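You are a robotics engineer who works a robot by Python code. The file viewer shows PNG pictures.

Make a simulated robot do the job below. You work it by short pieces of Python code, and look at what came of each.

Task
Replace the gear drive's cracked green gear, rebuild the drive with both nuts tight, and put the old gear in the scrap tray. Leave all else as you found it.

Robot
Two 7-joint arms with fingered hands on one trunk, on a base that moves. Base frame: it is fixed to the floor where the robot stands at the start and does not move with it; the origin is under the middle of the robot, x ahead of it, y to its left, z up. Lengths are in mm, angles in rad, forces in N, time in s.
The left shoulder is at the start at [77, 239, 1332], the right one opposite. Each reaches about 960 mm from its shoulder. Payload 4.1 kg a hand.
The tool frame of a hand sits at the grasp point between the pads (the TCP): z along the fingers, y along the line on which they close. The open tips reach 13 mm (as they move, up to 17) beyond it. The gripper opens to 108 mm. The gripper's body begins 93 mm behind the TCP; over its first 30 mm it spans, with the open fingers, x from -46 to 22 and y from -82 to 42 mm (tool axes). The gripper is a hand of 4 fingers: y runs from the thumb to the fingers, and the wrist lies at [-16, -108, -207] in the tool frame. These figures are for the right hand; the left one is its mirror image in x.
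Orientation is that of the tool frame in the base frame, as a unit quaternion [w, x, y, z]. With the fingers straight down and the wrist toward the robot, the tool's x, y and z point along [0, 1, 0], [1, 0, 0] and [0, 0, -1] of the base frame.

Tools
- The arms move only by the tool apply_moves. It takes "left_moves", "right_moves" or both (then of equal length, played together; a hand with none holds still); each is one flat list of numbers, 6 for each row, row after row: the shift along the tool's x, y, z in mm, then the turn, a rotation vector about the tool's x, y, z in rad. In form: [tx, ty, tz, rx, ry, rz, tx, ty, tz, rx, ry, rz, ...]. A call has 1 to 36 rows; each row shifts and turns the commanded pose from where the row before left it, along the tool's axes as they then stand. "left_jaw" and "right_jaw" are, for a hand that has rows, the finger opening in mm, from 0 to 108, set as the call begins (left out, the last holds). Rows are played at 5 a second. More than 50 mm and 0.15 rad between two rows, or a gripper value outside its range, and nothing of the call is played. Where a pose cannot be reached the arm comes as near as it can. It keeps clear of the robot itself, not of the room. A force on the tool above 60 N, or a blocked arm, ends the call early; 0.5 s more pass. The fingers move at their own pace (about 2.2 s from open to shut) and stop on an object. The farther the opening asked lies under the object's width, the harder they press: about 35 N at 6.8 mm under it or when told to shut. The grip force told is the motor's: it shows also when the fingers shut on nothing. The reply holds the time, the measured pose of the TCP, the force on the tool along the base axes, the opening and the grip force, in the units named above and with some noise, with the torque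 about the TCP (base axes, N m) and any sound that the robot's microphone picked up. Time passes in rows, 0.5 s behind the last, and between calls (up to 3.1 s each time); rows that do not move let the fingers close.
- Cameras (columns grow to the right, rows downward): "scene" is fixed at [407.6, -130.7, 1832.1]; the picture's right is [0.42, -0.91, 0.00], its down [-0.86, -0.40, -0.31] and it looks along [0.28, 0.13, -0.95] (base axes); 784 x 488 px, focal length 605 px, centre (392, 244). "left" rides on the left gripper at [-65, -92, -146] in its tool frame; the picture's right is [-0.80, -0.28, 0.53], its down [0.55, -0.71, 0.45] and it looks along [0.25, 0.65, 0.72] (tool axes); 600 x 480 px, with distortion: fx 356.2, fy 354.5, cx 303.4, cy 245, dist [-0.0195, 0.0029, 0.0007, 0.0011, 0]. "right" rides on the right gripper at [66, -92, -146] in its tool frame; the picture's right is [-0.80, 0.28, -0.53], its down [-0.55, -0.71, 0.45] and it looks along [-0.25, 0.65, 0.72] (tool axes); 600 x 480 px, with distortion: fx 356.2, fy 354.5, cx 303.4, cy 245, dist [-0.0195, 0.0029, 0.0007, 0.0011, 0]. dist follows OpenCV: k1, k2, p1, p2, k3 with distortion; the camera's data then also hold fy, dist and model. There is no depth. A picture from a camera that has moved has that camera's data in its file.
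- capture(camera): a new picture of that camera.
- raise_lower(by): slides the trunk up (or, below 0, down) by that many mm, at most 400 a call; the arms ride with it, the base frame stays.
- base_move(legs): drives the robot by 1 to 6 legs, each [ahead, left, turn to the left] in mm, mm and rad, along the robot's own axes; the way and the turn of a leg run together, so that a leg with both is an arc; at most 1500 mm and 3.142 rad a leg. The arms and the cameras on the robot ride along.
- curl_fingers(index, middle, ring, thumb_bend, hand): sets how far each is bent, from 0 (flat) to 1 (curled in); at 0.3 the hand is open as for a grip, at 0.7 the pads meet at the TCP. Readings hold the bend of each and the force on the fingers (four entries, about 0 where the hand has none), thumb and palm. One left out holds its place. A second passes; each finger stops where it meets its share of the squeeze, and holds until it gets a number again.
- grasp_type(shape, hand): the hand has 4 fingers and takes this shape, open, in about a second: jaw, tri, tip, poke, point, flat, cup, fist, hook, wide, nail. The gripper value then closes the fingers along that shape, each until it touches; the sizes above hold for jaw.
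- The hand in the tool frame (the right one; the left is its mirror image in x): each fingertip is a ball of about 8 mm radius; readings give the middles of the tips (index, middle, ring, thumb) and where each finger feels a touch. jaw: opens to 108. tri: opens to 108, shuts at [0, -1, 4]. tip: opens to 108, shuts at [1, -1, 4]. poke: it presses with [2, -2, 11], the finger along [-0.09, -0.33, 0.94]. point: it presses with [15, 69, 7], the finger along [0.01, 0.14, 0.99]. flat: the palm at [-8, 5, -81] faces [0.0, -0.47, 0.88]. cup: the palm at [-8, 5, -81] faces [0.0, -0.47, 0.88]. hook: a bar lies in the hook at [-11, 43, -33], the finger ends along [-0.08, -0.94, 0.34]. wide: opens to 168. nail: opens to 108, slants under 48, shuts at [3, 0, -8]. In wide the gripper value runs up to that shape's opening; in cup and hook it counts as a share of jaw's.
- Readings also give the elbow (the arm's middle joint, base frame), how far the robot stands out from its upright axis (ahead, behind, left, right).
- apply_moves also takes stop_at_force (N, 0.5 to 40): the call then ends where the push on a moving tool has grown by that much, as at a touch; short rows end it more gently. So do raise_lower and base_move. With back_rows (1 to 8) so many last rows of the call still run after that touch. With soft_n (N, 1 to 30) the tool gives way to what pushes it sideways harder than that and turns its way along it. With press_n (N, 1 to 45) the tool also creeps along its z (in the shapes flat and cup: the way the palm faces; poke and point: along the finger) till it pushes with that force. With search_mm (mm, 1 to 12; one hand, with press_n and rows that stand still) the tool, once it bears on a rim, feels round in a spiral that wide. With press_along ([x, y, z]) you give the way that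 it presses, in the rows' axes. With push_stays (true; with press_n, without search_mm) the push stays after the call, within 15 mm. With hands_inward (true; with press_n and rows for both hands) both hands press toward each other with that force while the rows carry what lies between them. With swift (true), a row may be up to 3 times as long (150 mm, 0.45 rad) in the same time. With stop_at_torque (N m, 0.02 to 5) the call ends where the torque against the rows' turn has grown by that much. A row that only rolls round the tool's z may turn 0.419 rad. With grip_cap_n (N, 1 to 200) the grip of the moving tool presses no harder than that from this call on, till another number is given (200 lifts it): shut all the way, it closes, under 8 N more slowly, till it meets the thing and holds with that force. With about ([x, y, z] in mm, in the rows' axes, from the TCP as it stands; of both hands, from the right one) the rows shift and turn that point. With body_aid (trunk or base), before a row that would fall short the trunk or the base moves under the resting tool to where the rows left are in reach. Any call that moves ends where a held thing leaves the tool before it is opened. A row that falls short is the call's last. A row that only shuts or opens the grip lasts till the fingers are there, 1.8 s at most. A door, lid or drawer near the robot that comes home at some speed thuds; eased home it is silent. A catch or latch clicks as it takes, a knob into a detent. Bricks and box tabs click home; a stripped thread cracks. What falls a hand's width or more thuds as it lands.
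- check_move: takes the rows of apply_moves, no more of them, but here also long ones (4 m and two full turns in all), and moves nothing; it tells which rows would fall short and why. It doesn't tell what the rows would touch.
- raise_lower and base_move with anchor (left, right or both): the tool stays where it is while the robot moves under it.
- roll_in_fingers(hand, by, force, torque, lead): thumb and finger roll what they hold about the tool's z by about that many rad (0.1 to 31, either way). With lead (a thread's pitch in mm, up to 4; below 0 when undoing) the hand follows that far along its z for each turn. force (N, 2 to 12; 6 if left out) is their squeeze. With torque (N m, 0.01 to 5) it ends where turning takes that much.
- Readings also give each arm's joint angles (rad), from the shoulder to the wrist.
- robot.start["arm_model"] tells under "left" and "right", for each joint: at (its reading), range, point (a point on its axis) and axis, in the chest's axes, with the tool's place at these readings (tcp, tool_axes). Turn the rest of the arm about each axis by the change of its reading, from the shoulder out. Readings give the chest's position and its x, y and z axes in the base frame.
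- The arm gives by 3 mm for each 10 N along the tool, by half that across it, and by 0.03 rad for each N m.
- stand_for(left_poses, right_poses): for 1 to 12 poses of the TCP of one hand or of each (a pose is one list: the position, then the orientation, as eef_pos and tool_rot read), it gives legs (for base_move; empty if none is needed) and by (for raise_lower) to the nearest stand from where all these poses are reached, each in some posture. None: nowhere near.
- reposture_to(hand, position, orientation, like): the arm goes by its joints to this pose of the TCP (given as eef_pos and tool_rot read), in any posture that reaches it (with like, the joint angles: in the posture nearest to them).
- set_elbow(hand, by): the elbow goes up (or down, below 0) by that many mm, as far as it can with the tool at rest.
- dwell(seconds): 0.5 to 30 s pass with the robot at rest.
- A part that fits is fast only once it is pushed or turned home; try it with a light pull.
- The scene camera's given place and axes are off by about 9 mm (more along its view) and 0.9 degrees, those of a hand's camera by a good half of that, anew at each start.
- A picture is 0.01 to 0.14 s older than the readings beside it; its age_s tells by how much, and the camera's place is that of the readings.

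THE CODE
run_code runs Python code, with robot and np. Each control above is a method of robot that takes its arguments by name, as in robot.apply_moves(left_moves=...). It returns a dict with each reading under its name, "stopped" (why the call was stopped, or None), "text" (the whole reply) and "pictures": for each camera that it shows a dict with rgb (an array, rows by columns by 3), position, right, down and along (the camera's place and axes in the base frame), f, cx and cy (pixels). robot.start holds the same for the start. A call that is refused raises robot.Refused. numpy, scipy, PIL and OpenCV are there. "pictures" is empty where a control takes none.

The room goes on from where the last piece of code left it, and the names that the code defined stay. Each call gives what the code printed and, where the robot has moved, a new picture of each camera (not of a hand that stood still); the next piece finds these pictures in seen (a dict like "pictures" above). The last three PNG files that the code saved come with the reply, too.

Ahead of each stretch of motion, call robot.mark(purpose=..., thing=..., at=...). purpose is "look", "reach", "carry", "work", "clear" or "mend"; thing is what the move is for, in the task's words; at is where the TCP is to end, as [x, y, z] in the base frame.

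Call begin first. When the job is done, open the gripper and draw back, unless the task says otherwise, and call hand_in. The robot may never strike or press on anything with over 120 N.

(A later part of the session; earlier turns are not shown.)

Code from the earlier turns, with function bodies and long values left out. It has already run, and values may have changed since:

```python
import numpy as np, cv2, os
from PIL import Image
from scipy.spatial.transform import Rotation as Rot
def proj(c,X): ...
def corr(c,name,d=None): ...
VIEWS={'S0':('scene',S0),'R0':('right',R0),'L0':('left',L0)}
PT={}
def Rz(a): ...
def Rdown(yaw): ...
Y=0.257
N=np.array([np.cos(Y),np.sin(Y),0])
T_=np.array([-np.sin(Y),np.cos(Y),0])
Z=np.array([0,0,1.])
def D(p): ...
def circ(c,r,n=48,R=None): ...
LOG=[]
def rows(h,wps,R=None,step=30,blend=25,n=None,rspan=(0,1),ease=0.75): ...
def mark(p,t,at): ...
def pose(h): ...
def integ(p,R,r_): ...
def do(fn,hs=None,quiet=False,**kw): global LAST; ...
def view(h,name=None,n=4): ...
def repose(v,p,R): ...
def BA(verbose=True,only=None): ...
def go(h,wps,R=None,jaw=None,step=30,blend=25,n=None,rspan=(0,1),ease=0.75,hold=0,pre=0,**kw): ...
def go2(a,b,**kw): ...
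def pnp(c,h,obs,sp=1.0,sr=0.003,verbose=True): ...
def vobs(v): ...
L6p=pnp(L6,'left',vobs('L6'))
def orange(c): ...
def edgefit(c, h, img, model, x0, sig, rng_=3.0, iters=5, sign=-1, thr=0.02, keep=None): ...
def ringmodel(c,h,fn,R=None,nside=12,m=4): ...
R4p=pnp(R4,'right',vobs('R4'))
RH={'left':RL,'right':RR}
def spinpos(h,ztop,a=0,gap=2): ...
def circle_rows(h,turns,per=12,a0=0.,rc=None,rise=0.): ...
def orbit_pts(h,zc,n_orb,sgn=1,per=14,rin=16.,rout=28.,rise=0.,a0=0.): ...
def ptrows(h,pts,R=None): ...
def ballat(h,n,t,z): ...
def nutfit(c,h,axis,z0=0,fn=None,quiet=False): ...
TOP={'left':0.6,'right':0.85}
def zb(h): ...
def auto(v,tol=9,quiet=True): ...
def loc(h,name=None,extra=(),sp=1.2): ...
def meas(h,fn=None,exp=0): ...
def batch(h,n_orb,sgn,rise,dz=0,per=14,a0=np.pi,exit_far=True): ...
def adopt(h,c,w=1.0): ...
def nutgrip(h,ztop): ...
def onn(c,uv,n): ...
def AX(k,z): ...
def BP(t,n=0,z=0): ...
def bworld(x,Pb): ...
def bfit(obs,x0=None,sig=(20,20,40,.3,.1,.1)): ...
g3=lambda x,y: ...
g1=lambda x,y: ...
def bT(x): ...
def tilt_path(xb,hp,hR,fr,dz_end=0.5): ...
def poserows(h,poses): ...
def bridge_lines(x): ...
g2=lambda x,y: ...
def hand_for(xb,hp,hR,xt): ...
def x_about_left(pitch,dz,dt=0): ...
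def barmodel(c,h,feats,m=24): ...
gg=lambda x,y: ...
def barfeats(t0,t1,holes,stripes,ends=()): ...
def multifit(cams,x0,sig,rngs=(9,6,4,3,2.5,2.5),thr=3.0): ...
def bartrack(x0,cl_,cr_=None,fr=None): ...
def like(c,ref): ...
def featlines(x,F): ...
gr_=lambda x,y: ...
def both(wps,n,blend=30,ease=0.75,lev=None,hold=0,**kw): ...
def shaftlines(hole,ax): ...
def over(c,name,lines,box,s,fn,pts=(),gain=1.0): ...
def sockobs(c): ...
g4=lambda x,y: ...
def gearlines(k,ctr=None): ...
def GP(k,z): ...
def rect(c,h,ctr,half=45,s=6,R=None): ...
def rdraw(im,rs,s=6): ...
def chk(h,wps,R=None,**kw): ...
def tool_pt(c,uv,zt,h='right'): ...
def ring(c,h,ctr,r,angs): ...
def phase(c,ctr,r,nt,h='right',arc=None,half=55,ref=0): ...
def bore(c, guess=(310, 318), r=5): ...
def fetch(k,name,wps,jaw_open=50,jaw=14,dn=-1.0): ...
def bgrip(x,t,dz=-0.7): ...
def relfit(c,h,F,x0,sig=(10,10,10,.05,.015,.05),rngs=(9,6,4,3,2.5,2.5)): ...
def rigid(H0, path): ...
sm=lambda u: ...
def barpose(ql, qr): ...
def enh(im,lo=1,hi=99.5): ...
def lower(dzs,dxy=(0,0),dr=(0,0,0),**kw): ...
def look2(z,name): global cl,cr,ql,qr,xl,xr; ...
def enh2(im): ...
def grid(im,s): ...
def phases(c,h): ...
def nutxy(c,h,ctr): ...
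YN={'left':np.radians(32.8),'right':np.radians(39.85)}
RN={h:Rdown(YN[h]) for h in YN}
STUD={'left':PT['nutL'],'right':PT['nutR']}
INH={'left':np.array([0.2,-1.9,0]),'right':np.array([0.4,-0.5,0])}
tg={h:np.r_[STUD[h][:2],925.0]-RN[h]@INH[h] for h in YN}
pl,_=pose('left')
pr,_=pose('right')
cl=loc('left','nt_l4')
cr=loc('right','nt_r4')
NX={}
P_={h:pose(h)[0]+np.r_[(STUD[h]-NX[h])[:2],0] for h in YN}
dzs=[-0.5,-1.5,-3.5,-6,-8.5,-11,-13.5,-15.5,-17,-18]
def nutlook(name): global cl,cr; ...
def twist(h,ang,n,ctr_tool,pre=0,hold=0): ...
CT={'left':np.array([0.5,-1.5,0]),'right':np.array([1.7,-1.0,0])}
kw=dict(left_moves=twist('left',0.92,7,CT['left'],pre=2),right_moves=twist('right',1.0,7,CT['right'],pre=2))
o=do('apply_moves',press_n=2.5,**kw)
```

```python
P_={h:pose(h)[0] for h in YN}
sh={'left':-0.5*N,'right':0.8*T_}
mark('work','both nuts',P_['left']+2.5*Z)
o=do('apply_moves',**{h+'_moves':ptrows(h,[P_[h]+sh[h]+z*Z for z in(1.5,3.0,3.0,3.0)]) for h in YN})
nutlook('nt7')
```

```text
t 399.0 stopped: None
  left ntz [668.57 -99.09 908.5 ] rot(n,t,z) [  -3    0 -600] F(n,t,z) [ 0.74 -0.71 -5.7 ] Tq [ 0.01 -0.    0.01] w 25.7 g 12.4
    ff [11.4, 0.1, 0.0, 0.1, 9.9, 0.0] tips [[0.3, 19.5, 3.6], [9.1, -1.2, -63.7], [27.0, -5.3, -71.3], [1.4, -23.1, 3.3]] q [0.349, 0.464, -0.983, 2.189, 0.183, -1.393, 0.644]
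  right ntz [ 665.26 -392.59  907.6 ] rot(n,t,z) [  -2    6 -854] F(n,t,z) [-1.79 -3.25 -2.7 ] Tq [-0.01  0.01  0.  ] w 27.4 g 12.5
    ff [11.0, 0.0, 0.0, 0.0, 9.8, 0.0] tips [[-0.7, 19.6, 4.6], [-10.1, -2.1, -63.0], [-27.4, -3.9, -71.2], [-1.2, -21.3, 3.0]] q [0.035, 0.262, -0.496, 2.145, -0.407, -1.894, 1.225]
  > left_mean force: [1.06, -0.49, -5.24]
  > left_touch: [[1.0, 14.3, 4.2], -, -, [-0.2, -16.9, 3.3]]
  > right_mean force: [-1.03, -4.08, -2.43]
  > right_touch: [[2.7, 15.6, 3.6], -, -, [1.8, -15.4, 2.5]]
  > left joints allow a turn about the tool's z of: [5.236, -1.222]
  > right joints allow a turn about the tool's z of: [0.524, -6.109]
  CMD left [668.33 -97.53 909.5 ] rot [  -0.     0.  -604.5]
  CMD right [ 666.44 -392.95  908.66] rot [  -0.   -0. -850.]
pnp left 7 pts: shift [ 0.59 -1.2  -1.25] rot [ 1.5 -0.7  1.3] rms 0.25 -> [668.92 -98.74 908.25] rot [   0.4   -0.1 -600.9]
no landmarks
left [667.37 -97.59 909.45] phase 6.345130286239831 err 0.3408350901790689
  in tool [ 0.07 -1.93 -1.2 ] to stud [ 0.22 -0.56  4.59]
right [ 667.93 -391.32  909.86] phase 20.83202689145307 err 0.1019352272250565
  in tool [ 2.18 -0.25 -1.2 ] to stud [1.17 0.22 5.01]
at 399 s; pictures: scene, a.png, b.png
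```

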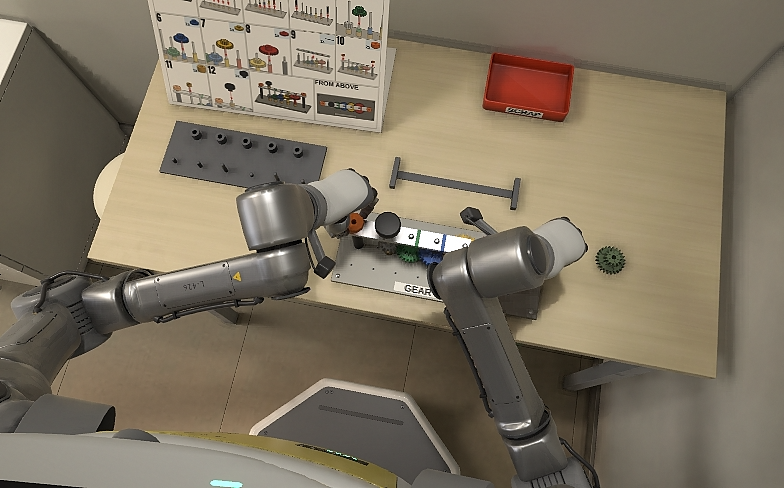

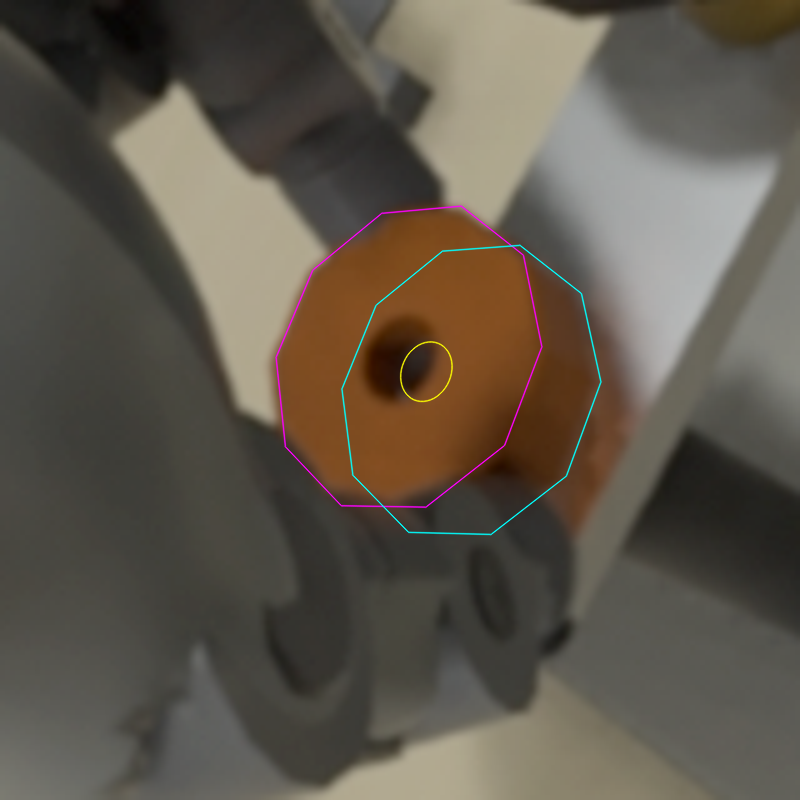

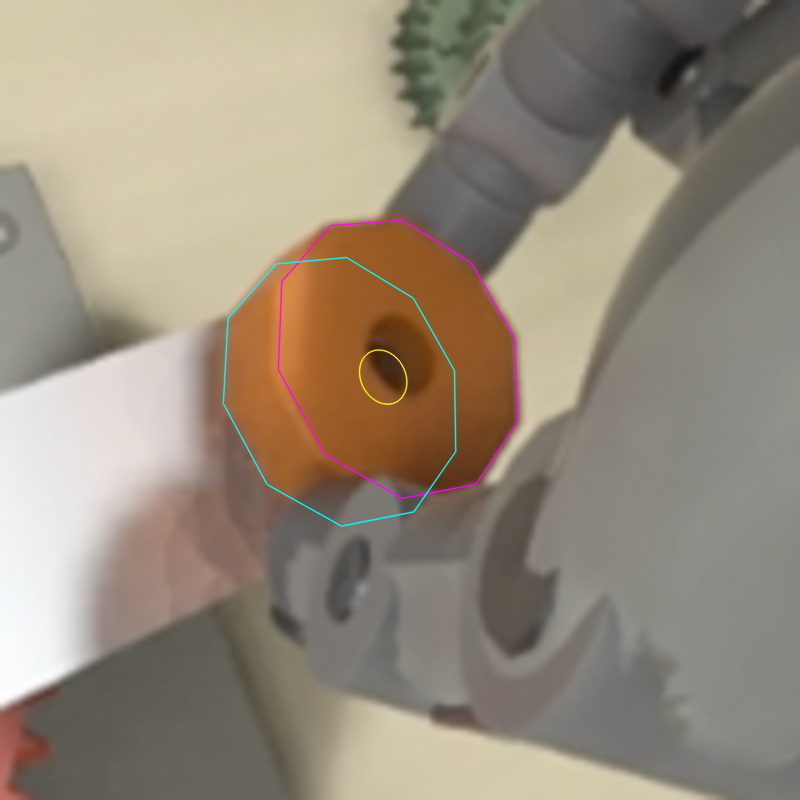

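```python
TOP['left']=3.8; TOP['right']=3.5
def spin_first(h):
    p,R=pose(h); z=zb(h); rv=Rot.from_matrix(R.T@RH[h]).as_rotvec(); ps=[(p-1.2*Z,R)]
    q=ballat(h,29,1,z); m=6
    for i in range(1,m+1):
        u=i/m; ps.append((p-1.2*Z+(q-p+1.2*Z)*u**2,R@Rot.from_rotvec(rv*u).as_matrix()))
    pts=orbit_pts(h,z,2,sgn=-1,per=14,rin=15,rise=-0.9,a0=0.); z2=z-1.8
    pts[0]=ballat(h,18,-5,z); pts[-1]=ballat(h,21,0,z2); pts.append(ballat(h,27,-2,z2))
    return poserows(h,ps+[(x,RH[h]) for x in pts])
kw={h+'_moves':spin_first(h) for h in YN}; print(len(kw['left_moves'])//6, robot.check_move(**kw)['text'].split('\n')[0])
mark('work','both nuts',ballat('left',27,-2,zb('left')-1.8))
o=do('apply_moves',left_jaw=60.0,right_jaw=60.0,**kw)
cl=meas('left','a.png',-1.8); cr=meas('right','b.png',-1.8)
```

```text
36 every row is in reach
t 406.7 stopped: None
  left ntz [658.11 -93.65 906.1 ] rot(n,t,z) [  -2    3 -152] F(n,t,z) [-0.4  -0.72 -0.2 ] Tq [-0.01 -0.02 -0.02] w 63.1 g 0.1
    ff [0.0, 0.0, 0.1, 0.0, 0.1, 0.0] tips [[-0.5, 38.6, 3.7], [9.3, -3.5, -50.7], [27.1, -6.9, -59.3], [3.9, -38.3, 4.0]] q [0.26, 0.309, -1.0, 2.15, -0.145, -1.632, 0.946]
  right ntz [ 656.81 -393.68  905.7 ] rot(n,t,z) [4 8 1] F(n,t,z) [ 1.11 -0.09  0.2 ] Tq [ 0.02 -0.01 -0.03] w 62.5 g 0.1
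    ff [0.0, 0.0, 0.1, 0.0, 0.0, 0.0] tips [[-1.6, 38.3, 3.9], [-10.1, -4.3, -50.9], [-26.6, -8.4, -60.5], [-3.8, -37.9, 3.4]] q [-0.073, 0.623, -0.49, 2.325, 0.093, -1.41, 0.744]
  > left joints allow a turn about the tool's z of: [5.76, -0.873]
  > right joints allow a turn about the tool's z of: [1.396, -5.236]
  CMD left [657.46 -93.76 907.67] rot [   0.   -0. -150.]
  CMD right [ 656.23 -393.54  906.85] rot [0. 0. 0.]
pnp left 3 pts: shift [-0.   -0.43 -1.72] rot [-0.2 -0.3 -0.4] rms 0.15 -> [657.45 -94.19 905.94] rot [  -0.8    0.8 -151. ]
left nut top 3.17 over the stud top, phase 30.5 deg, err 0.07, n 24
pnp right 3 pts: shift [-0.32  0.05 -0.23] rot [ 0.3  0.2 -1.6] rms 0.09 -> [ 655.91 -393.49  906.62] rot [ 1.3  3.2 -1.4]
right nut top 4.00 over the stud top, phase 21.4 deg, err 0.36, n 25
at 407 s; pictures: scene, right, left, a.png, b.png
```

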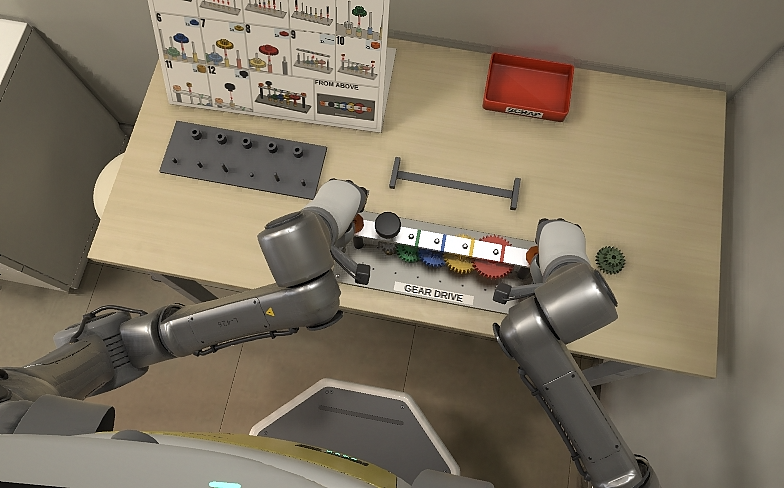

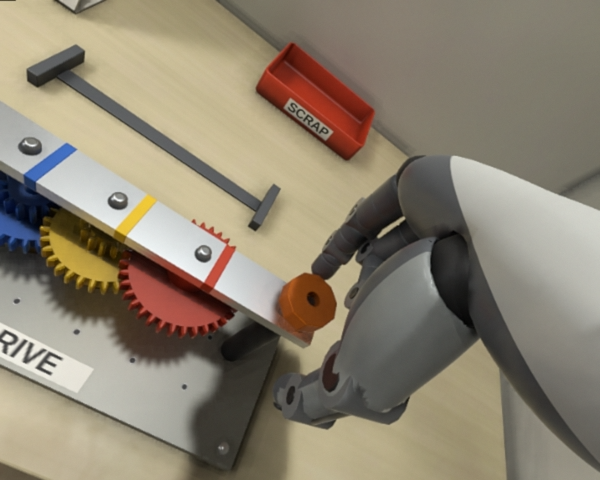

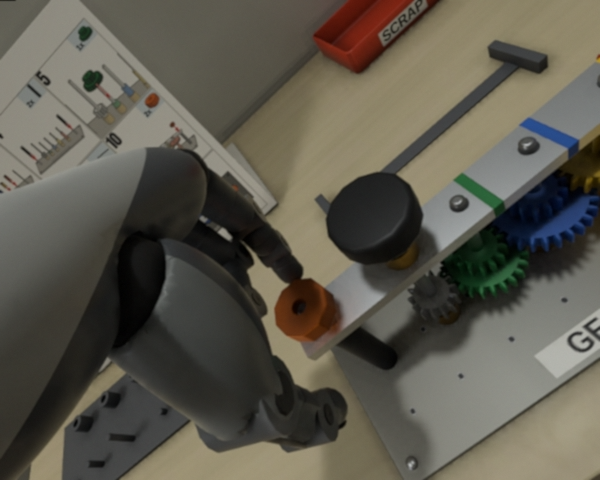

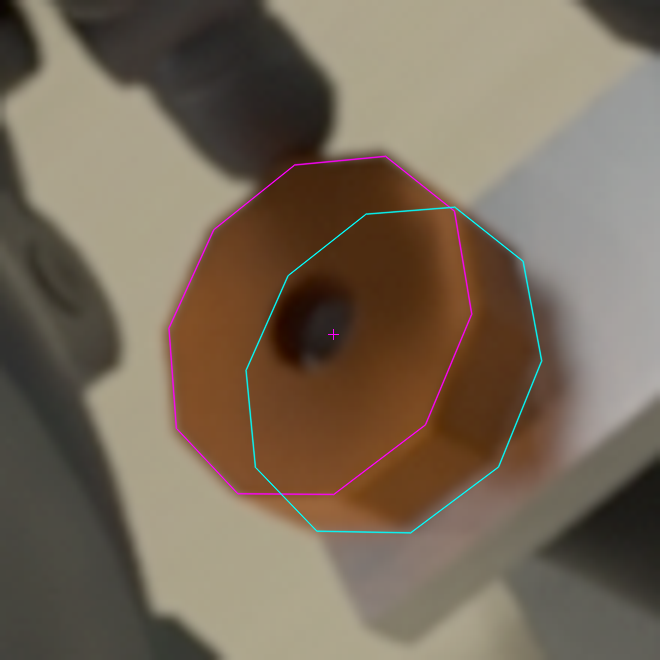

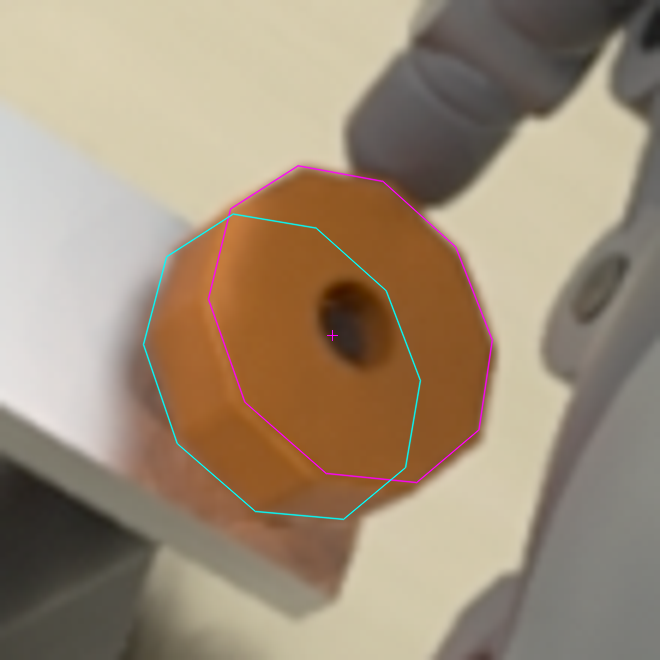

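```python
def nut6(c,h,z0,ph0,fn=None):
    cc=corr(c,h); ax=STUD[h]; up=proj(cc,ax+5*Z)[0]-proj(cc,ax)[0]; up/=np.linalg.norm(up)
    def geo(x):
        Rt=Rot.from_rotvec(x[3]*N+x[4]*T_).as_matrix(); ctr=ax+x[0]*N+x[1]*T_+x[2]*Z
        a=x[5]+np.arange(11)*np.pi/5; V=np.c_[15.5*np.cos(a),15.5*np.sin(a),0*a]@Rt.T
        return ctr+V,ctr+V-x[6]*Rt[:,2],circ(ctr,x[7],n=16,R=Rt)
    x0=np.array([0,0,z0,0,0,ph0,12,4.0]); A,B,C=geo(x0)
    def segs(P,m):
        U=proj(cc,P); w=(np.arange(m)+1)/(m+1); u=(U[:-1,None]+w[None,:,None]*(U[1:]-U[:-1])[:,None]).reshape(-1,2); d=np.repeat(U[1:]-U[:-1],m,0); nr=np.c_[d[:,1],-d[:,0]]; nr/=np.linalg.norm(nr,axis=1)[:,None]
        nr*=np.sign(((u-U.mean(0))*nr).sum(1))[:,None]; return u,nr
    kA=segs(A,5)[1]@up>0.1; kB=segs(B,5)[1]@up<-0.1
    def md(x):
        A,B,C=geo(x); a=segs(A,5); b=segs(B,5); c_=segs(C,1)
        return np.r_[a[0][kA],b[0][kB],c_[0]],np.r_[a[1][kA],b[1][kB],c_[1]]
    x,e,n=multifit([(c,md)],x0,np.array([1,1,2,.1,.1,.2,.3,.3]),rngs=(3,2.5,2,2),thr=1.5)
    print(h,'ntz',x[:3].round(2),'tilt',(x[3:5]*1000).round(0),'phase %.1f h %.2f bore %.2f err %.2f'%(np.degrees(x[5])%36,x[6],x[7],e))
    if fn:
        u=proj(cc,ax)[0].astype(int); over(c,h,list(geo(x)),(u[0]-50,u[1]-50,u[0]+50,u[1]+50),7,fn,gain=1.4)
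    return x
nut6(cl,'left',3.2,np.radians(30.5),'a.png'); nut6(cr,'right',4.0,np.radians(21.4),'b.png')
for v in('nt6l','nt7l'):
    c_=pnp(VIEWS[v][1],'left',vobs(v),verbose=False); nutfit(c_,'left',STUD['left'],z0=4)
for nm in('R4p','R7p','R8p'): nutfit(globals()[nm],'right',STUD['right'],z0=1)
for fn,kw,o_ in LOG[13:21]: print(fn,[ (k,o_[k]) for k in o_ if 'finger forces' in k or 'torque' in k])
print(LOG[-1][2]['text'])
```

```text
left ntz [-1.47 -0.58  5.39] tilt [-18. -13.] phase 31.4 h 10.97 bore 4.14 err 0.04
right ntz [-2.48  1.16  7.13] tilt [  1. -19.] phase 19.8 h 10.76 bore 4.11 err 0.05
left nut top 4.53 over the stud top, phase 6.6 deg, err 0.13, n 25
left nut top 4.72 over the stud top, phase 5.2 deg, err 0.24, n 25
right nut top -0.71 over the stud top, phase 14.0 deg, err 0.07, n 25
right nut top -0.52 over the stud top, phase 21.2 deg, err 0.17, n 18
right nut top 0.76 over the stud top, phase 34.8 deg, err 0.27, n 25
apply_moves [('left_torque', [-0.02, 0.0, -0.02]), ('left_finger forces', [0.0, 0.0, 0.1, 0.1, 0.0, 0.0]), ('right_torque', [0.01, 0.03, 0.0]), ('right_finger forces', [18.6, 0.0, 0.0, 0.1, 18.8, 0.0])]
apply_moves [('left_torque', [-0.01, 0.02, -0.01]), ('left_finger forces', [0.0, 0.1, 0.0, 0.1, 0.0, 0.1]), ('right_torque', [-0.01, 0.01, 0.02]), ('right_finger forces', [0.0, 0.0, 0.0, 0.0, 0.0, 0.1])]
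apply_moves [('left_torque', [0.02, -0.01, -0.02]), ('left_finger forces', [0.0, 0.1, 0.0, 0.0, 0.0, 0.1]), ('right_torque', [-0.02, -0.04, -0.04]), ('right_finger forces', [1.3, 0.1, 0.0, 0.0, 0.0, 0.1])]
apply_moves [('left_torque', [0.02, 0.02, 0.0]), ('left_finger forces', [0.0, 0.0, 0.0, 0.1, 0.1, 0.0]), ('right_torque', [0.0, -0.02, 0.01]), ('right_finger forces', [2.0, 0.0, 0.0, 0.0, 0.0, 0.1])]
apply_moves [('left_torque', [-0.02, 0.02, -0.03]), ('left_finger forces', [4.2, 0.0, 0.0, 0.1, 0.1, 0.0]), ('right_torque', [-0.02, -0.05, 0.01]), ('right_finger forces', [2.2, 0.1, 0.1, 0.0, 0.0, 0.0])]
dwell [('left_torque', [0.02, -0.02, 0.01]), ('left_finger forces', [14.6, 0.0, 0.0, 0.0, 0.1, 0.0]), ('right_torque', [0.01, -0.03, 0.04]), ('right_finger forces', [14.1, 0.0, 0.1, 0.1, 0.0, 0.0])]
apply_moves [('left_torque', [0.02, -0.02, -0.01]), ('left_finger forces', [0.1, 0.1, 0.0, 0.1, 0.0, 0.1]), ('right_torque', [-0.02, 0.01, 0.01]), ('right_finger forces', [0.0, 0.0, 0.1, 0.0, 0.1, 0.0])]
apply_moves [('left_torque', [0.0, 0.02, 0.01]), ('left_finger forces', [0.0, 0.0, 0.0, 0.0, 0.0, 0.0]), ('right_torque', [-0.04, -0.01, 0.0]), ('right_finger forces', [0.1, 0.1, 0.1, 0.0, 0.0, 0.0])]
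time: 406.7
left_eef_pos: [660.3, 76.7, 906.1]
left_tool_rot: [0.0, 0.669, 0.743, -0.002]
left_wrist_force: [-0.2, -0.8, -0.2]
left_torque: [-0.01, -0.02, -0.02]
left_width: 63.1
left_grip_force: 0.1
left_shape: tip
left_bend: [0.47, 0.93, 0.95, 0.45]
left_finger forces: [0.0, 0.0, 0.1, 0.0, 0.1, 0.0]
left_fingertips: [[-0.5, 38.6, 3.7], [9.3, -3.5, -50.7], [27.1, -6.9, -59.3], [3.9, -38.3, 4.0]]
left_joint angles: [0.26, 0.309, -1.0, 2.15, -0.145, -1.632, 0.946]
left_elbow: [323.9, 290.0, 976.5]
right_eef_pos: [735.3, -213.8, 905.7]
right_tool_rot: [-0.004, 0.61, 0.792, -0.002]
right_wrist_force: [1.1, 0.2, 0.2]
right_torque: [0.02, 0.0, -0.03]
right_width: 62.5
right_grip_force: 0.1
right_shape: tip
right_bend: [0.47, 0.93, 0.95, 0.45]
right_finger forces: [0.0, 0.0, 0.1, 0.0, 0.0, 0.0]
right_fingertips: [[-1.6, 38.3, 3.9], [-10.1, -4.3, -50.9], [-26.6, -8.4, -60.5], [-3.8, -37.9, 3.4]]
right_joint angles: [-0.073, 0.623, -0.49, 2.325, 0.093, -1.41, 0.744]
right_elbow: [407.9, -490.5, 1013.9]
left joints allow a turn about the tool's z of: [5.76, -0.873]
right joints allow a turn about the tool's z of: [1.396, -5.236]
trunk travel left (down, up): [-839.0, 101.0]
robot x, y, heading: [223.3, -69.7, 0.262]
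stands out: [518.0, 289.0, 400.0, 532.0]
chest position: [228.2, -72.0, 1332.3]
chest axes: [[0.9657, 0.2596, -0.0025], [-0.2596, 0.9657, 0.0007], [0.0027, 0.0, 1.0]]
at 407 s; pictures: a.png, b.png
```

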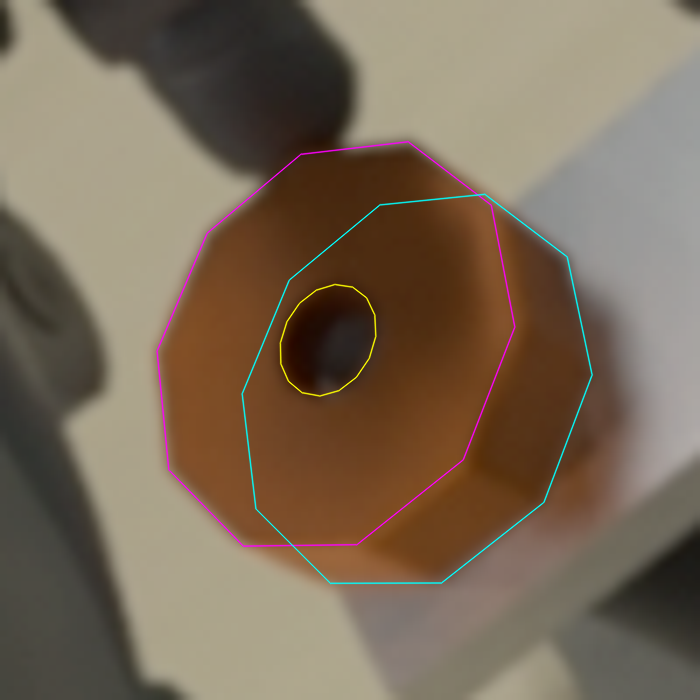

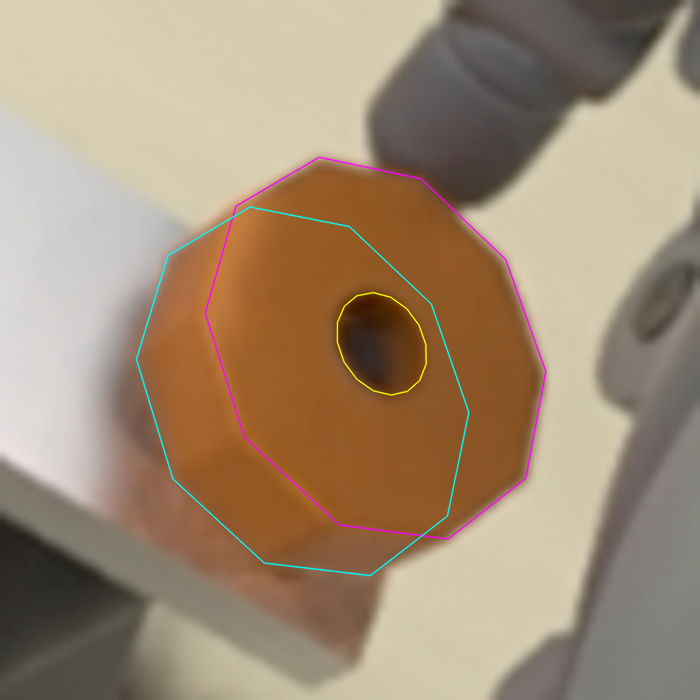

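```python
adopt('left',cl,0.5); adopt('right',cr,0.5)
def spinA(h):
    z=zb(h); pts=orbit_pts(h,z,2.5,sgn=-1,per=14,rin=15,rise=-0.7,a0=0.); pts[0]=ballat(h,18,-5,z); return ptrows(h,pts)
mark('work','both nuts',ballat('left',-28,0,zb('left')-1.8))
o=do('apply_moves',**{h+'_moves':spinA(h) for h in YN})
cl=meas('left','a.png',-1.8); cr=meas('right','b.png',-1.8)
```

```text
t 414.2 stopped: None
  left ntz [601.48 -92.73 909.1 ] rot(n,t,z) [  -4   -1 -149] F(n,t,z) [ 0.07 -0.12  0.5 ] Tq [-0.03 -0.    0.05] w 60.0 g 0.1
    ff [0.0, 0.0, 0.1, 0.1, 0.0, 0.0] tips [[0.3, 37.6, 3.3], [9.3, -3.5, -50.7], [27.1, -6.9, -59.3], [3.9, -38.3, 4.0]] q [0.176, 0.325, -1.094, 2.253, -0.25, -1.684, 0.976]
  right ntz [ 601.31 -391.6   908.2 ] rot(n,t,z) [2 4 0] F(n,t,z) [-0.   -0.41  0.  ] Tq [ 0.03 -0.01  0.  ] w 59.6 g 0.0
    ff [0.0, 0.1, 0.0, 0.0, 0.0, 0.0] tips [[0.0, 36.8, 4.0], [-10.1, -4.3, -50.9], [-26.6, -8.4, -60.5], [-3.8, -37.9, 3.4]] q [-0.209, 0.623, -0.508, 2.436, 0.005, -1.407, 0.742]
  > left joints allow a turn about the tool's z of: [5.934, -0.873]
  > right joints allow a turn about the tool's z of: [1.396, -5.411]
  CMD left [602.46 -91.76 907.08] rot [   0.   -0. -150.]
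  CMD right [ 601.23 -391.54  907.4 ] rot [0. 0. 0.]
pnp left 6 pts: shift [-0.31 -0.98  0.85] rot [-2.1  0.1 -0.4] rms 0.04 -> [602.15 -92.73 907.94] rot [  -3.1   -0.1 -151.1]
left nut top 2.41 over the stud top, phase 26.3 deg, err 0.14, n 13
pnp right 4 pts: shift [0.31 0.47 1.22] rot [ 1.5 -0.4  0.3] rms 0.07 -> [ 601.54 -391.06  908.62] rot [ 2.   1.4 -0. ]
right nut top 1.84 over the stud top, phase 16.9 deg, err 0.08, n 13
at 414 s; pictures: scene, right, left, a.png, b.png
```

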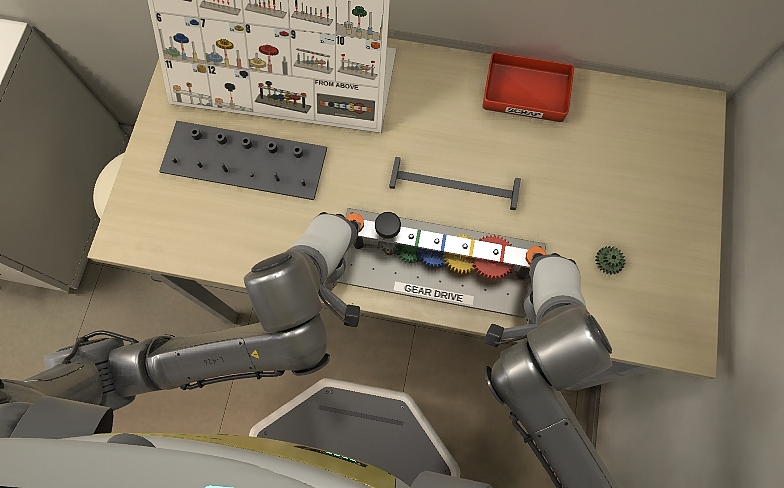

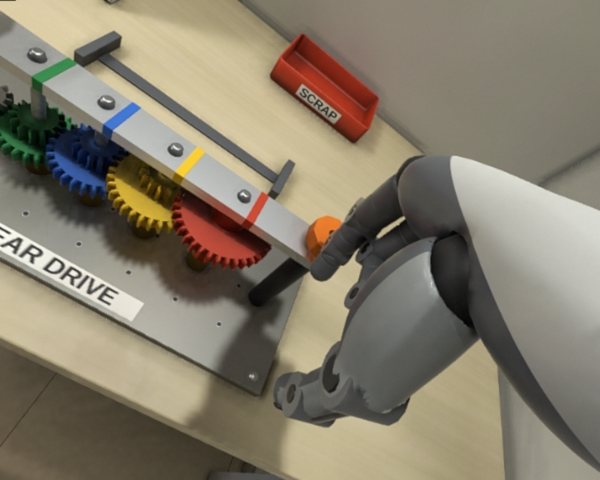

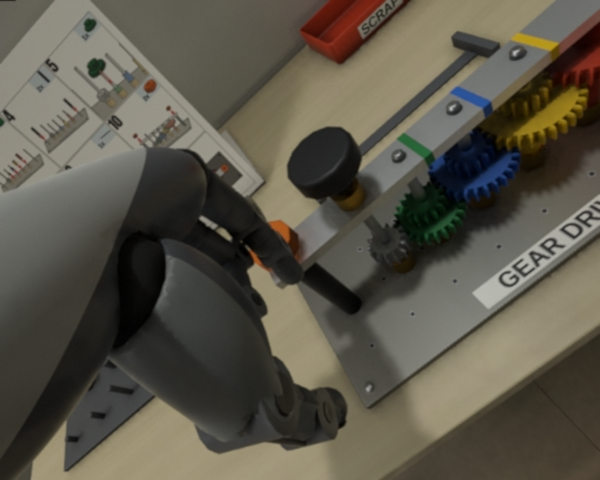

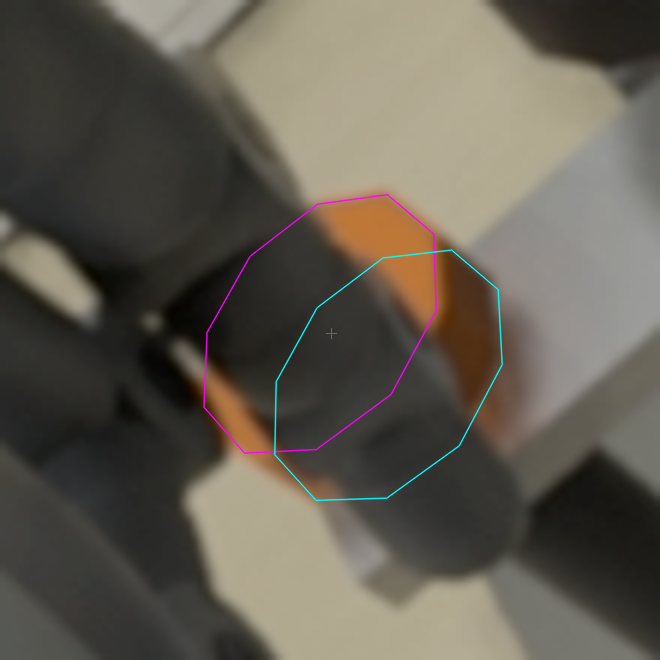

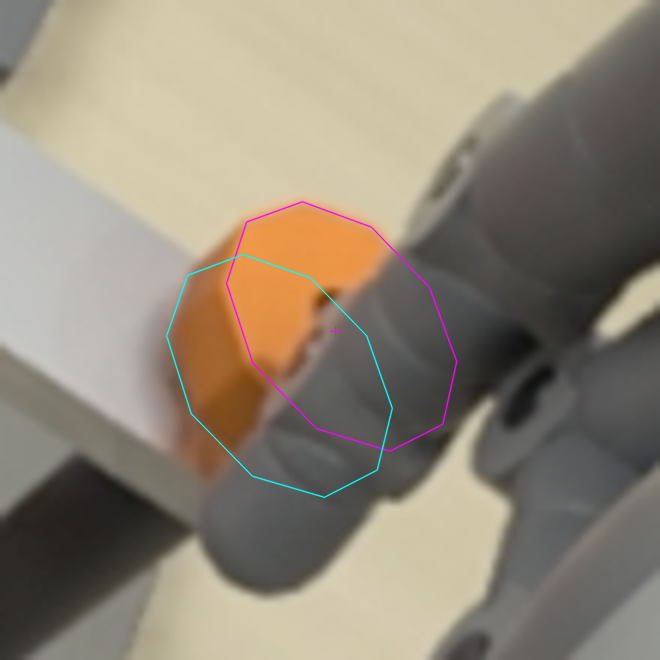

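```python
TOP['left']=1.9
mark('work','both nuts',ballat('left',27,-2,zb('left')-1.8))
o=do('apply_moves',**{h+'_moves':ptrows(h,batch(h,2.5,-1,-0.7,a0=np.pi)) for h in YN})
cl=meas('left','a.png',-1.8); cr=meas('right','b.png',-1.8)
```

```text
t 421.9 stopped: None
  left ntz [656.92 -95.41 906.7 ] rot(n,t,z) [  -1    4 -152] F(n,t,z) [ 0.21 -0.37 -0.1 ] Tq [ 0.01 -0.02  0.01] w 63.5 g 0.0
    ff [0.1, 0.0, 0.0, 0.0, 0.0, 0.0] tips [[0.5, 37.9, 3.5], [9.3, -3.5, -50.7], [27.1, -6.9, -59.3], [3.9, -38.3, 4.0]] q [0.272, 0.318, -1.012, 2.154, -0.138, -1.637, 0.963]
  right ntz [ 656.99 -394.55  905.7 ] rot(n,t,z) [4 5 0] F(n,t,z) [-0.   -0.41  0.7 ] Tq [ 0.06  0.02 -0.03] w 62.7 g 0.1
    ff [0.0, 0.0, 0.1, 0.0, 0.1, 0.0] tips [[-0.1, 37.6, 3.6], [-10.1, -4.3, -50.9], [-26.6, -8.4, -60.5], [-3.8, -37.9, 3.4]] q [-0.079, 0.604, -0.475, 2.325, 0.091, -1.417, 0.721]
  > left joints allow a turn about the tool's z of: [5.76, -0.873]
  > right joints allow a turn about the tool's z of: [1.396, -5.236]
  CMD left [657.46 -93.76 905.82] rot [   0.   -0. -150.]
  CMD right [ 656.23 -393.54  905.23] rot [0. 0. 0.]
pnp left 4 pts: shift [-0.39 -1.07  0.73] rot [-1.   0.4 -0.6] rms 0.05 -> [657.06 -94.83 906.55] rot [  -0.7    1.5 -150.7]
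left nut top 0.21 over the stud top, phase 22.3 deg, err 0.14, n 25
no landmarks
right nut top -0.37 over the stud top, phase 9.3 deg, err 0.19, n 25
at 422 s; pictures: scene, right, left, a.png, b.png
```

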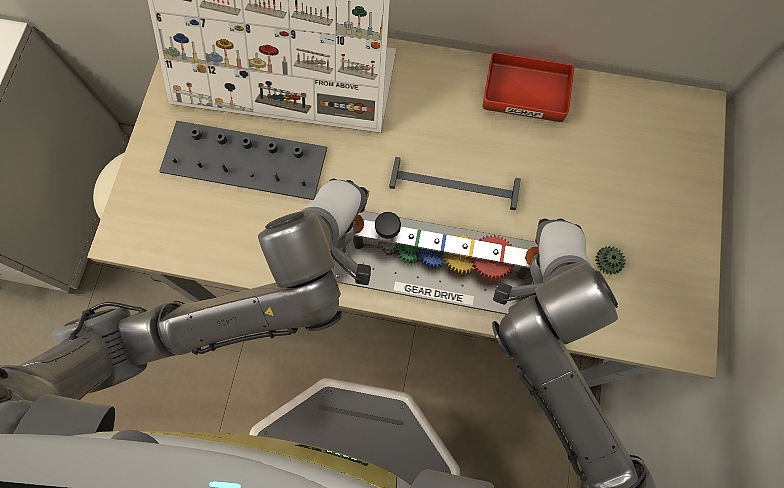

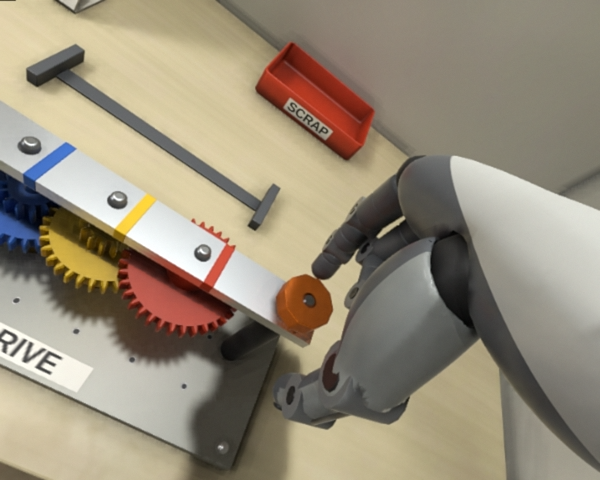

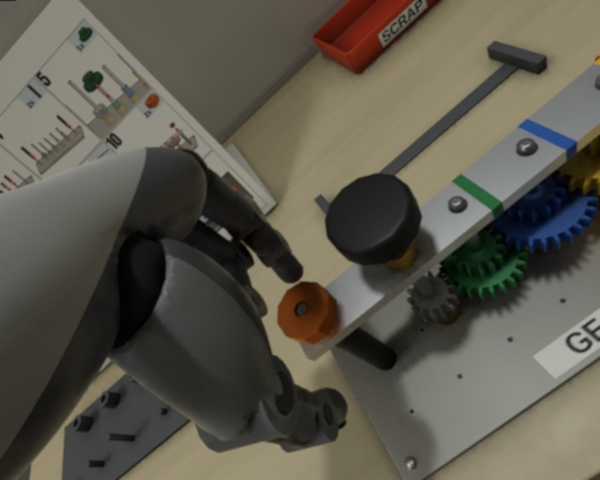

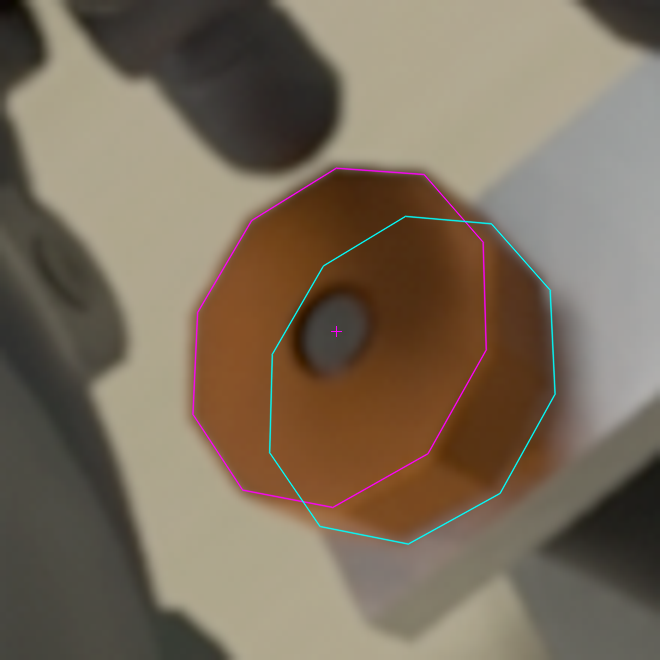

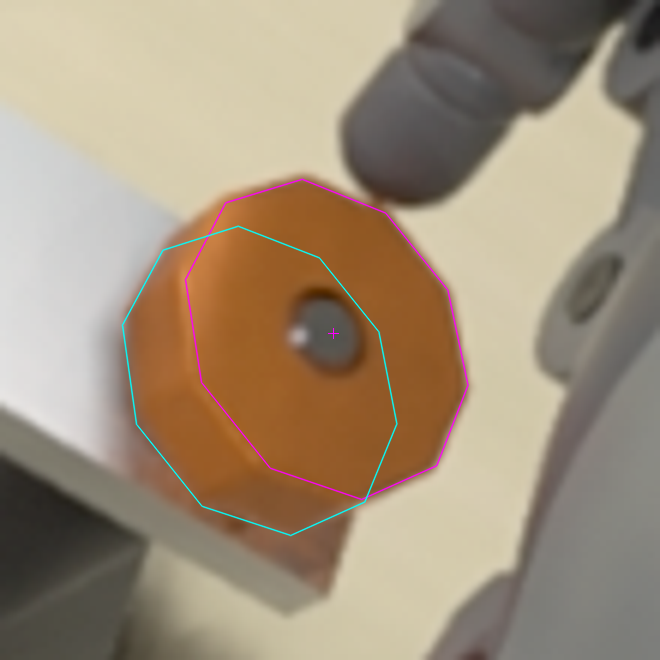

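```python
def spinB(h,n):
    z=zb(h); pts=orbit_pts(h,z,n,sgn=-1,per=14,rin=15,rise=-0.4,a0=0.); pts[0]=ballat(h,18,-5,z); z2=z-0.4*n
    pts[-1]=ballat(h,19,2,z2); pts.append(ballat(h,28,-3,z2)); return ptrows(h,pts)
mark('work','both nuts',ballat('left',28,-3,zb('left')-0.4))
o=do('apply_moves',**{h+'_moves':spinB(h,1) for h in YN})
cl=meas('left','a.png',-0.7); cr=meas('right','b.png',-0.4)
nutfit(L6p,'left',STUD['left'],z0=-0.5); nutfit(R4p,'right',STUD['right'],z0=-0.5)
def studcrop(c_,h): return enh(rect(c_,h,STUD[h],9,22))
Image.fromarray(np.hstack([studcrop(L6p,'left'),studcrop(cl,'left'),studcrop(R4p,'right'),studcrop(cr,'right')])).save('c.png')
```

```text
t 425.4 stopped: None
  left ntz [658.31 -94.85 906.8 ] rot(n,t,z) [  -2    3 -152] F(n,t,z) [-0.38 -1.04  0.4 ] Tq [-0.01 -0.01  0.02] w 63.1 g 0.1
    ff [0.0, 0.0, 0.0, 0.0, 0.0, 0.0] tips [[0.5, 37.9, 3.5], [9.3, -3.5, -50.7], [27.1, -6.9, -59.3], [3.9, -38.3, 4.0]] q [0.278, 0.318, -1.016, 2.15, -0.134, -1.637, 0.969]
  right ntz [ 657.53 -393.66  905.9 ] rot(n,t,z) [1 6 2] F(n,t,z) [ 0.12 -0.34 -0.1 ] Tq [ 0.01 -0.02 -0.01] w 64.0 g 0.0
    ff [0.0, 0.1, 0.0, 0.1, 0.0, 0.0] tips [[-0.1, 38.4, 3.7], [-10.1, -4.3, -50.9], [-26.6, -8.4, -60.5], [-3.8, -37.9, 3.4]] q [-0.08, 0.592, -0.464, 2.321, 0.093, -1.419, 0.705]
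  > left joints allow a turn about the tool's z of: [5.76, -0.873]
  > right joints allow a turn about the tool's z of: [1.396, -5.236]
  CMD left [658.46 -94.76 905.48] rot [   0.   -0. -150.]
  CMD right [ 657.23 -394.54  904.38] rot [0. 0. 0.]
pnp left 4 pts: shift [-0.89 -1.66  0.81] rot [-1.3  0.7 -1.1] rms 0.08 -> [657.57 -96.42 906.29] rot [  -1.6    1.6 -151.6]
left nut top -0.19 over the stud top, phase 31.0 deg, err 0.19, n 25
pnp right 3 pts: shift [-0.08 -0.34  0.81] rot [-0.1  0.2  0.8] rms 0.13 -> [ 657.15 -394.87  905.19] rot [1.4 2.4 0.9]
right nut top -0.78 over the stud top, phase 14.4 deg, err 0.06, n 25
left nut top -0.45 over the stud top, phase 13.3 deg, err 0.06, n 25
right nut top -0.71 over the stud top, phase 14.0 deg, err 0.07, n 25
at 425 s; pictures: scene, a.png, b.png, c.png
```

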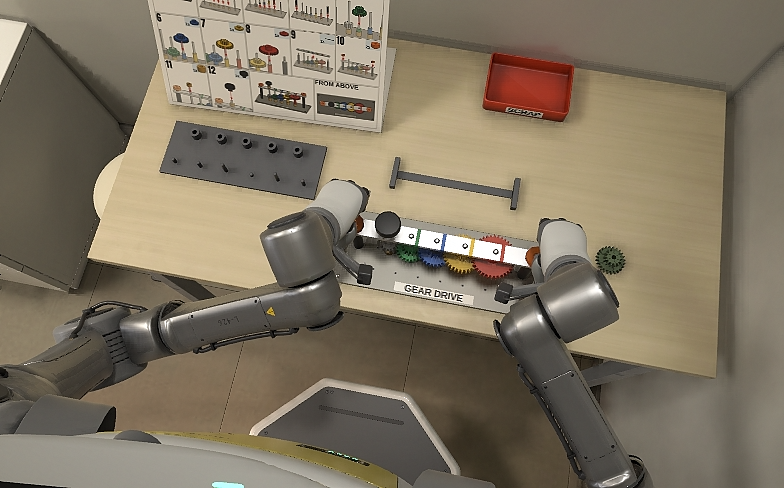

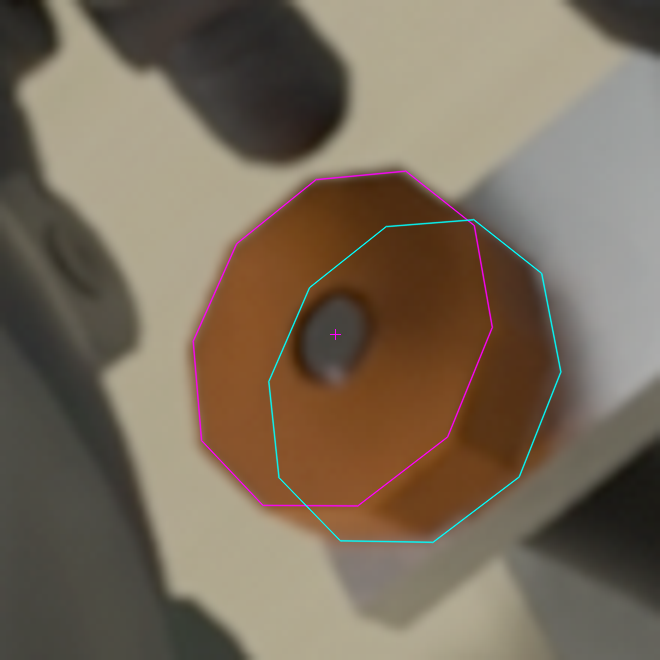

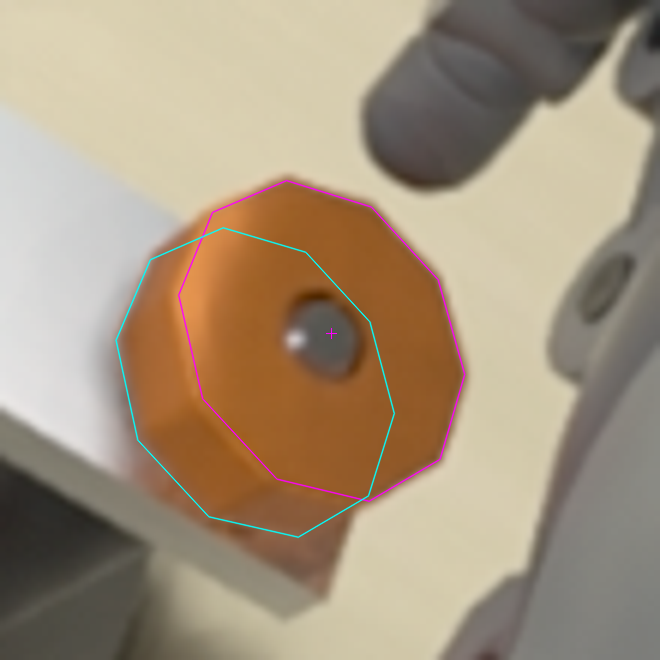

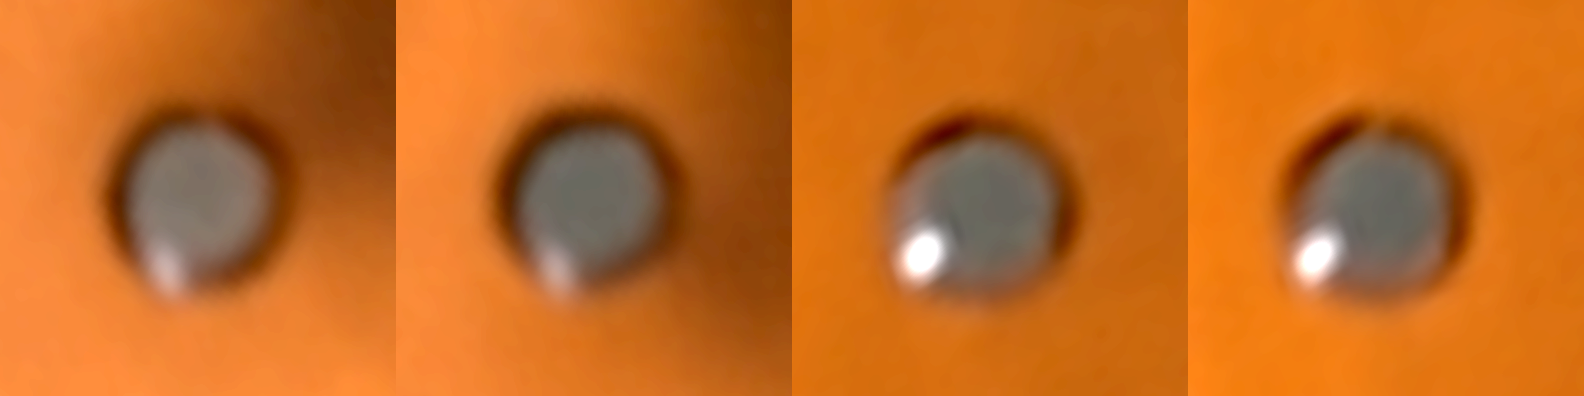

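```python
adopt('left',cl,0.5); adopt('right',cr,0.7)
rl=spinB('left',1); n=len(rl)//6
Rt=Rdown(np.radians(32.4)); tgR=np.r_[STUD['right'][:2],STUD['right'][2]-0.75-1.4]-Rt@np.array([0.3,-0.6,0])
rr=rows('right',[tgR],R=Rt,n=5)+[0.]*6*(n-5)
mark('work','left nut',ballat('left',28,-3,zb('left')-0.4))
o=do('apply_moves',left_moves=rl,right_moves=rr,right_jaw=42.0)
cl=meas('left','a.png',-0.3); cr=meas('right','b.png',0)
print(cr['tR'].T@(STUD['right']-cr['tp']))
```

```text
t 429.7 stopped: None
  left ntz [658.87 -95.09 907.2 ] rot(n,t,z) [  -4    2 -152] F(n,t,z) [-0.09  0.44  0.3 ] Tq [-0.03  0.01 -0.02] w 65.8 g 0.1
    ff [0.0, 0.0, 0.1, 0.0, 0.1, 0.0] tips [[-0.8, 41.2, 3.1], [9.3, -3.5, -50.7], [27.1, -6.9, -59.3], [3.9, -38.3, 4.0]] q [0.279, 0.326, -1.019, 2.154, -0.133, -1.635, 0.977]
  right ntz [ 670.21 -394.2   901.5 ] rot(n,t,z) [ -1   2 303] F(n,t,z) [-0.05 -0.19 -0.1 ] Tq [-0.03 -0.01  0.01] w 39.1 g 0.1
    ff [0.0, 0.0, 0.0, 0.0, 0.1, 0.0] tips [[0.7, 28.3, 5.1], [-10.1, -4.3, -50.9], [-26.6, -8.4, -60.5], [-1.9, -28.8, 3.4]] q [-0.045, 0.733, -0.461, 2.29, 0.342, -1.236, 0.49]
  > left joints allow a turn about the tool's z of: [5.76, -0.873]
  > right joints allow a turn about the tool's z of: [1.745, -4.887]
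  CMD left [658.46 -94.76 905.08] rot [   0.   -0. -150.]
  CMD right [ 667.41 -391.64  902.7 ] rot [  0.    0.  308.5]
pnp left 4 pts: shift [ 0.98 -2.46  1.07] rot [-1.5 -0.4 -0.7] rms 0.05 -> [659.44 -97.22 906.15] rot [  -1.8    0.1 -150.7]
left nut top -0.45 over the stud top, phase 27.4 deg, err 0.26, n 25
pnp right 3 pts: shift [ 2.28 -5.58 -1.07] rot [-2.5 -1.3 -1.9] rms 0.10 -> [ 669.69 -397.22  901.63] rot [ -4.1   0.5 305.3]
right nut top 0.82 over the stud top, phase 13.2 deg, err 0.14, n 25
[ 6.29 -1.1  -3.24]
at 430 s; pictures: scene, right, a.png, b.png
```

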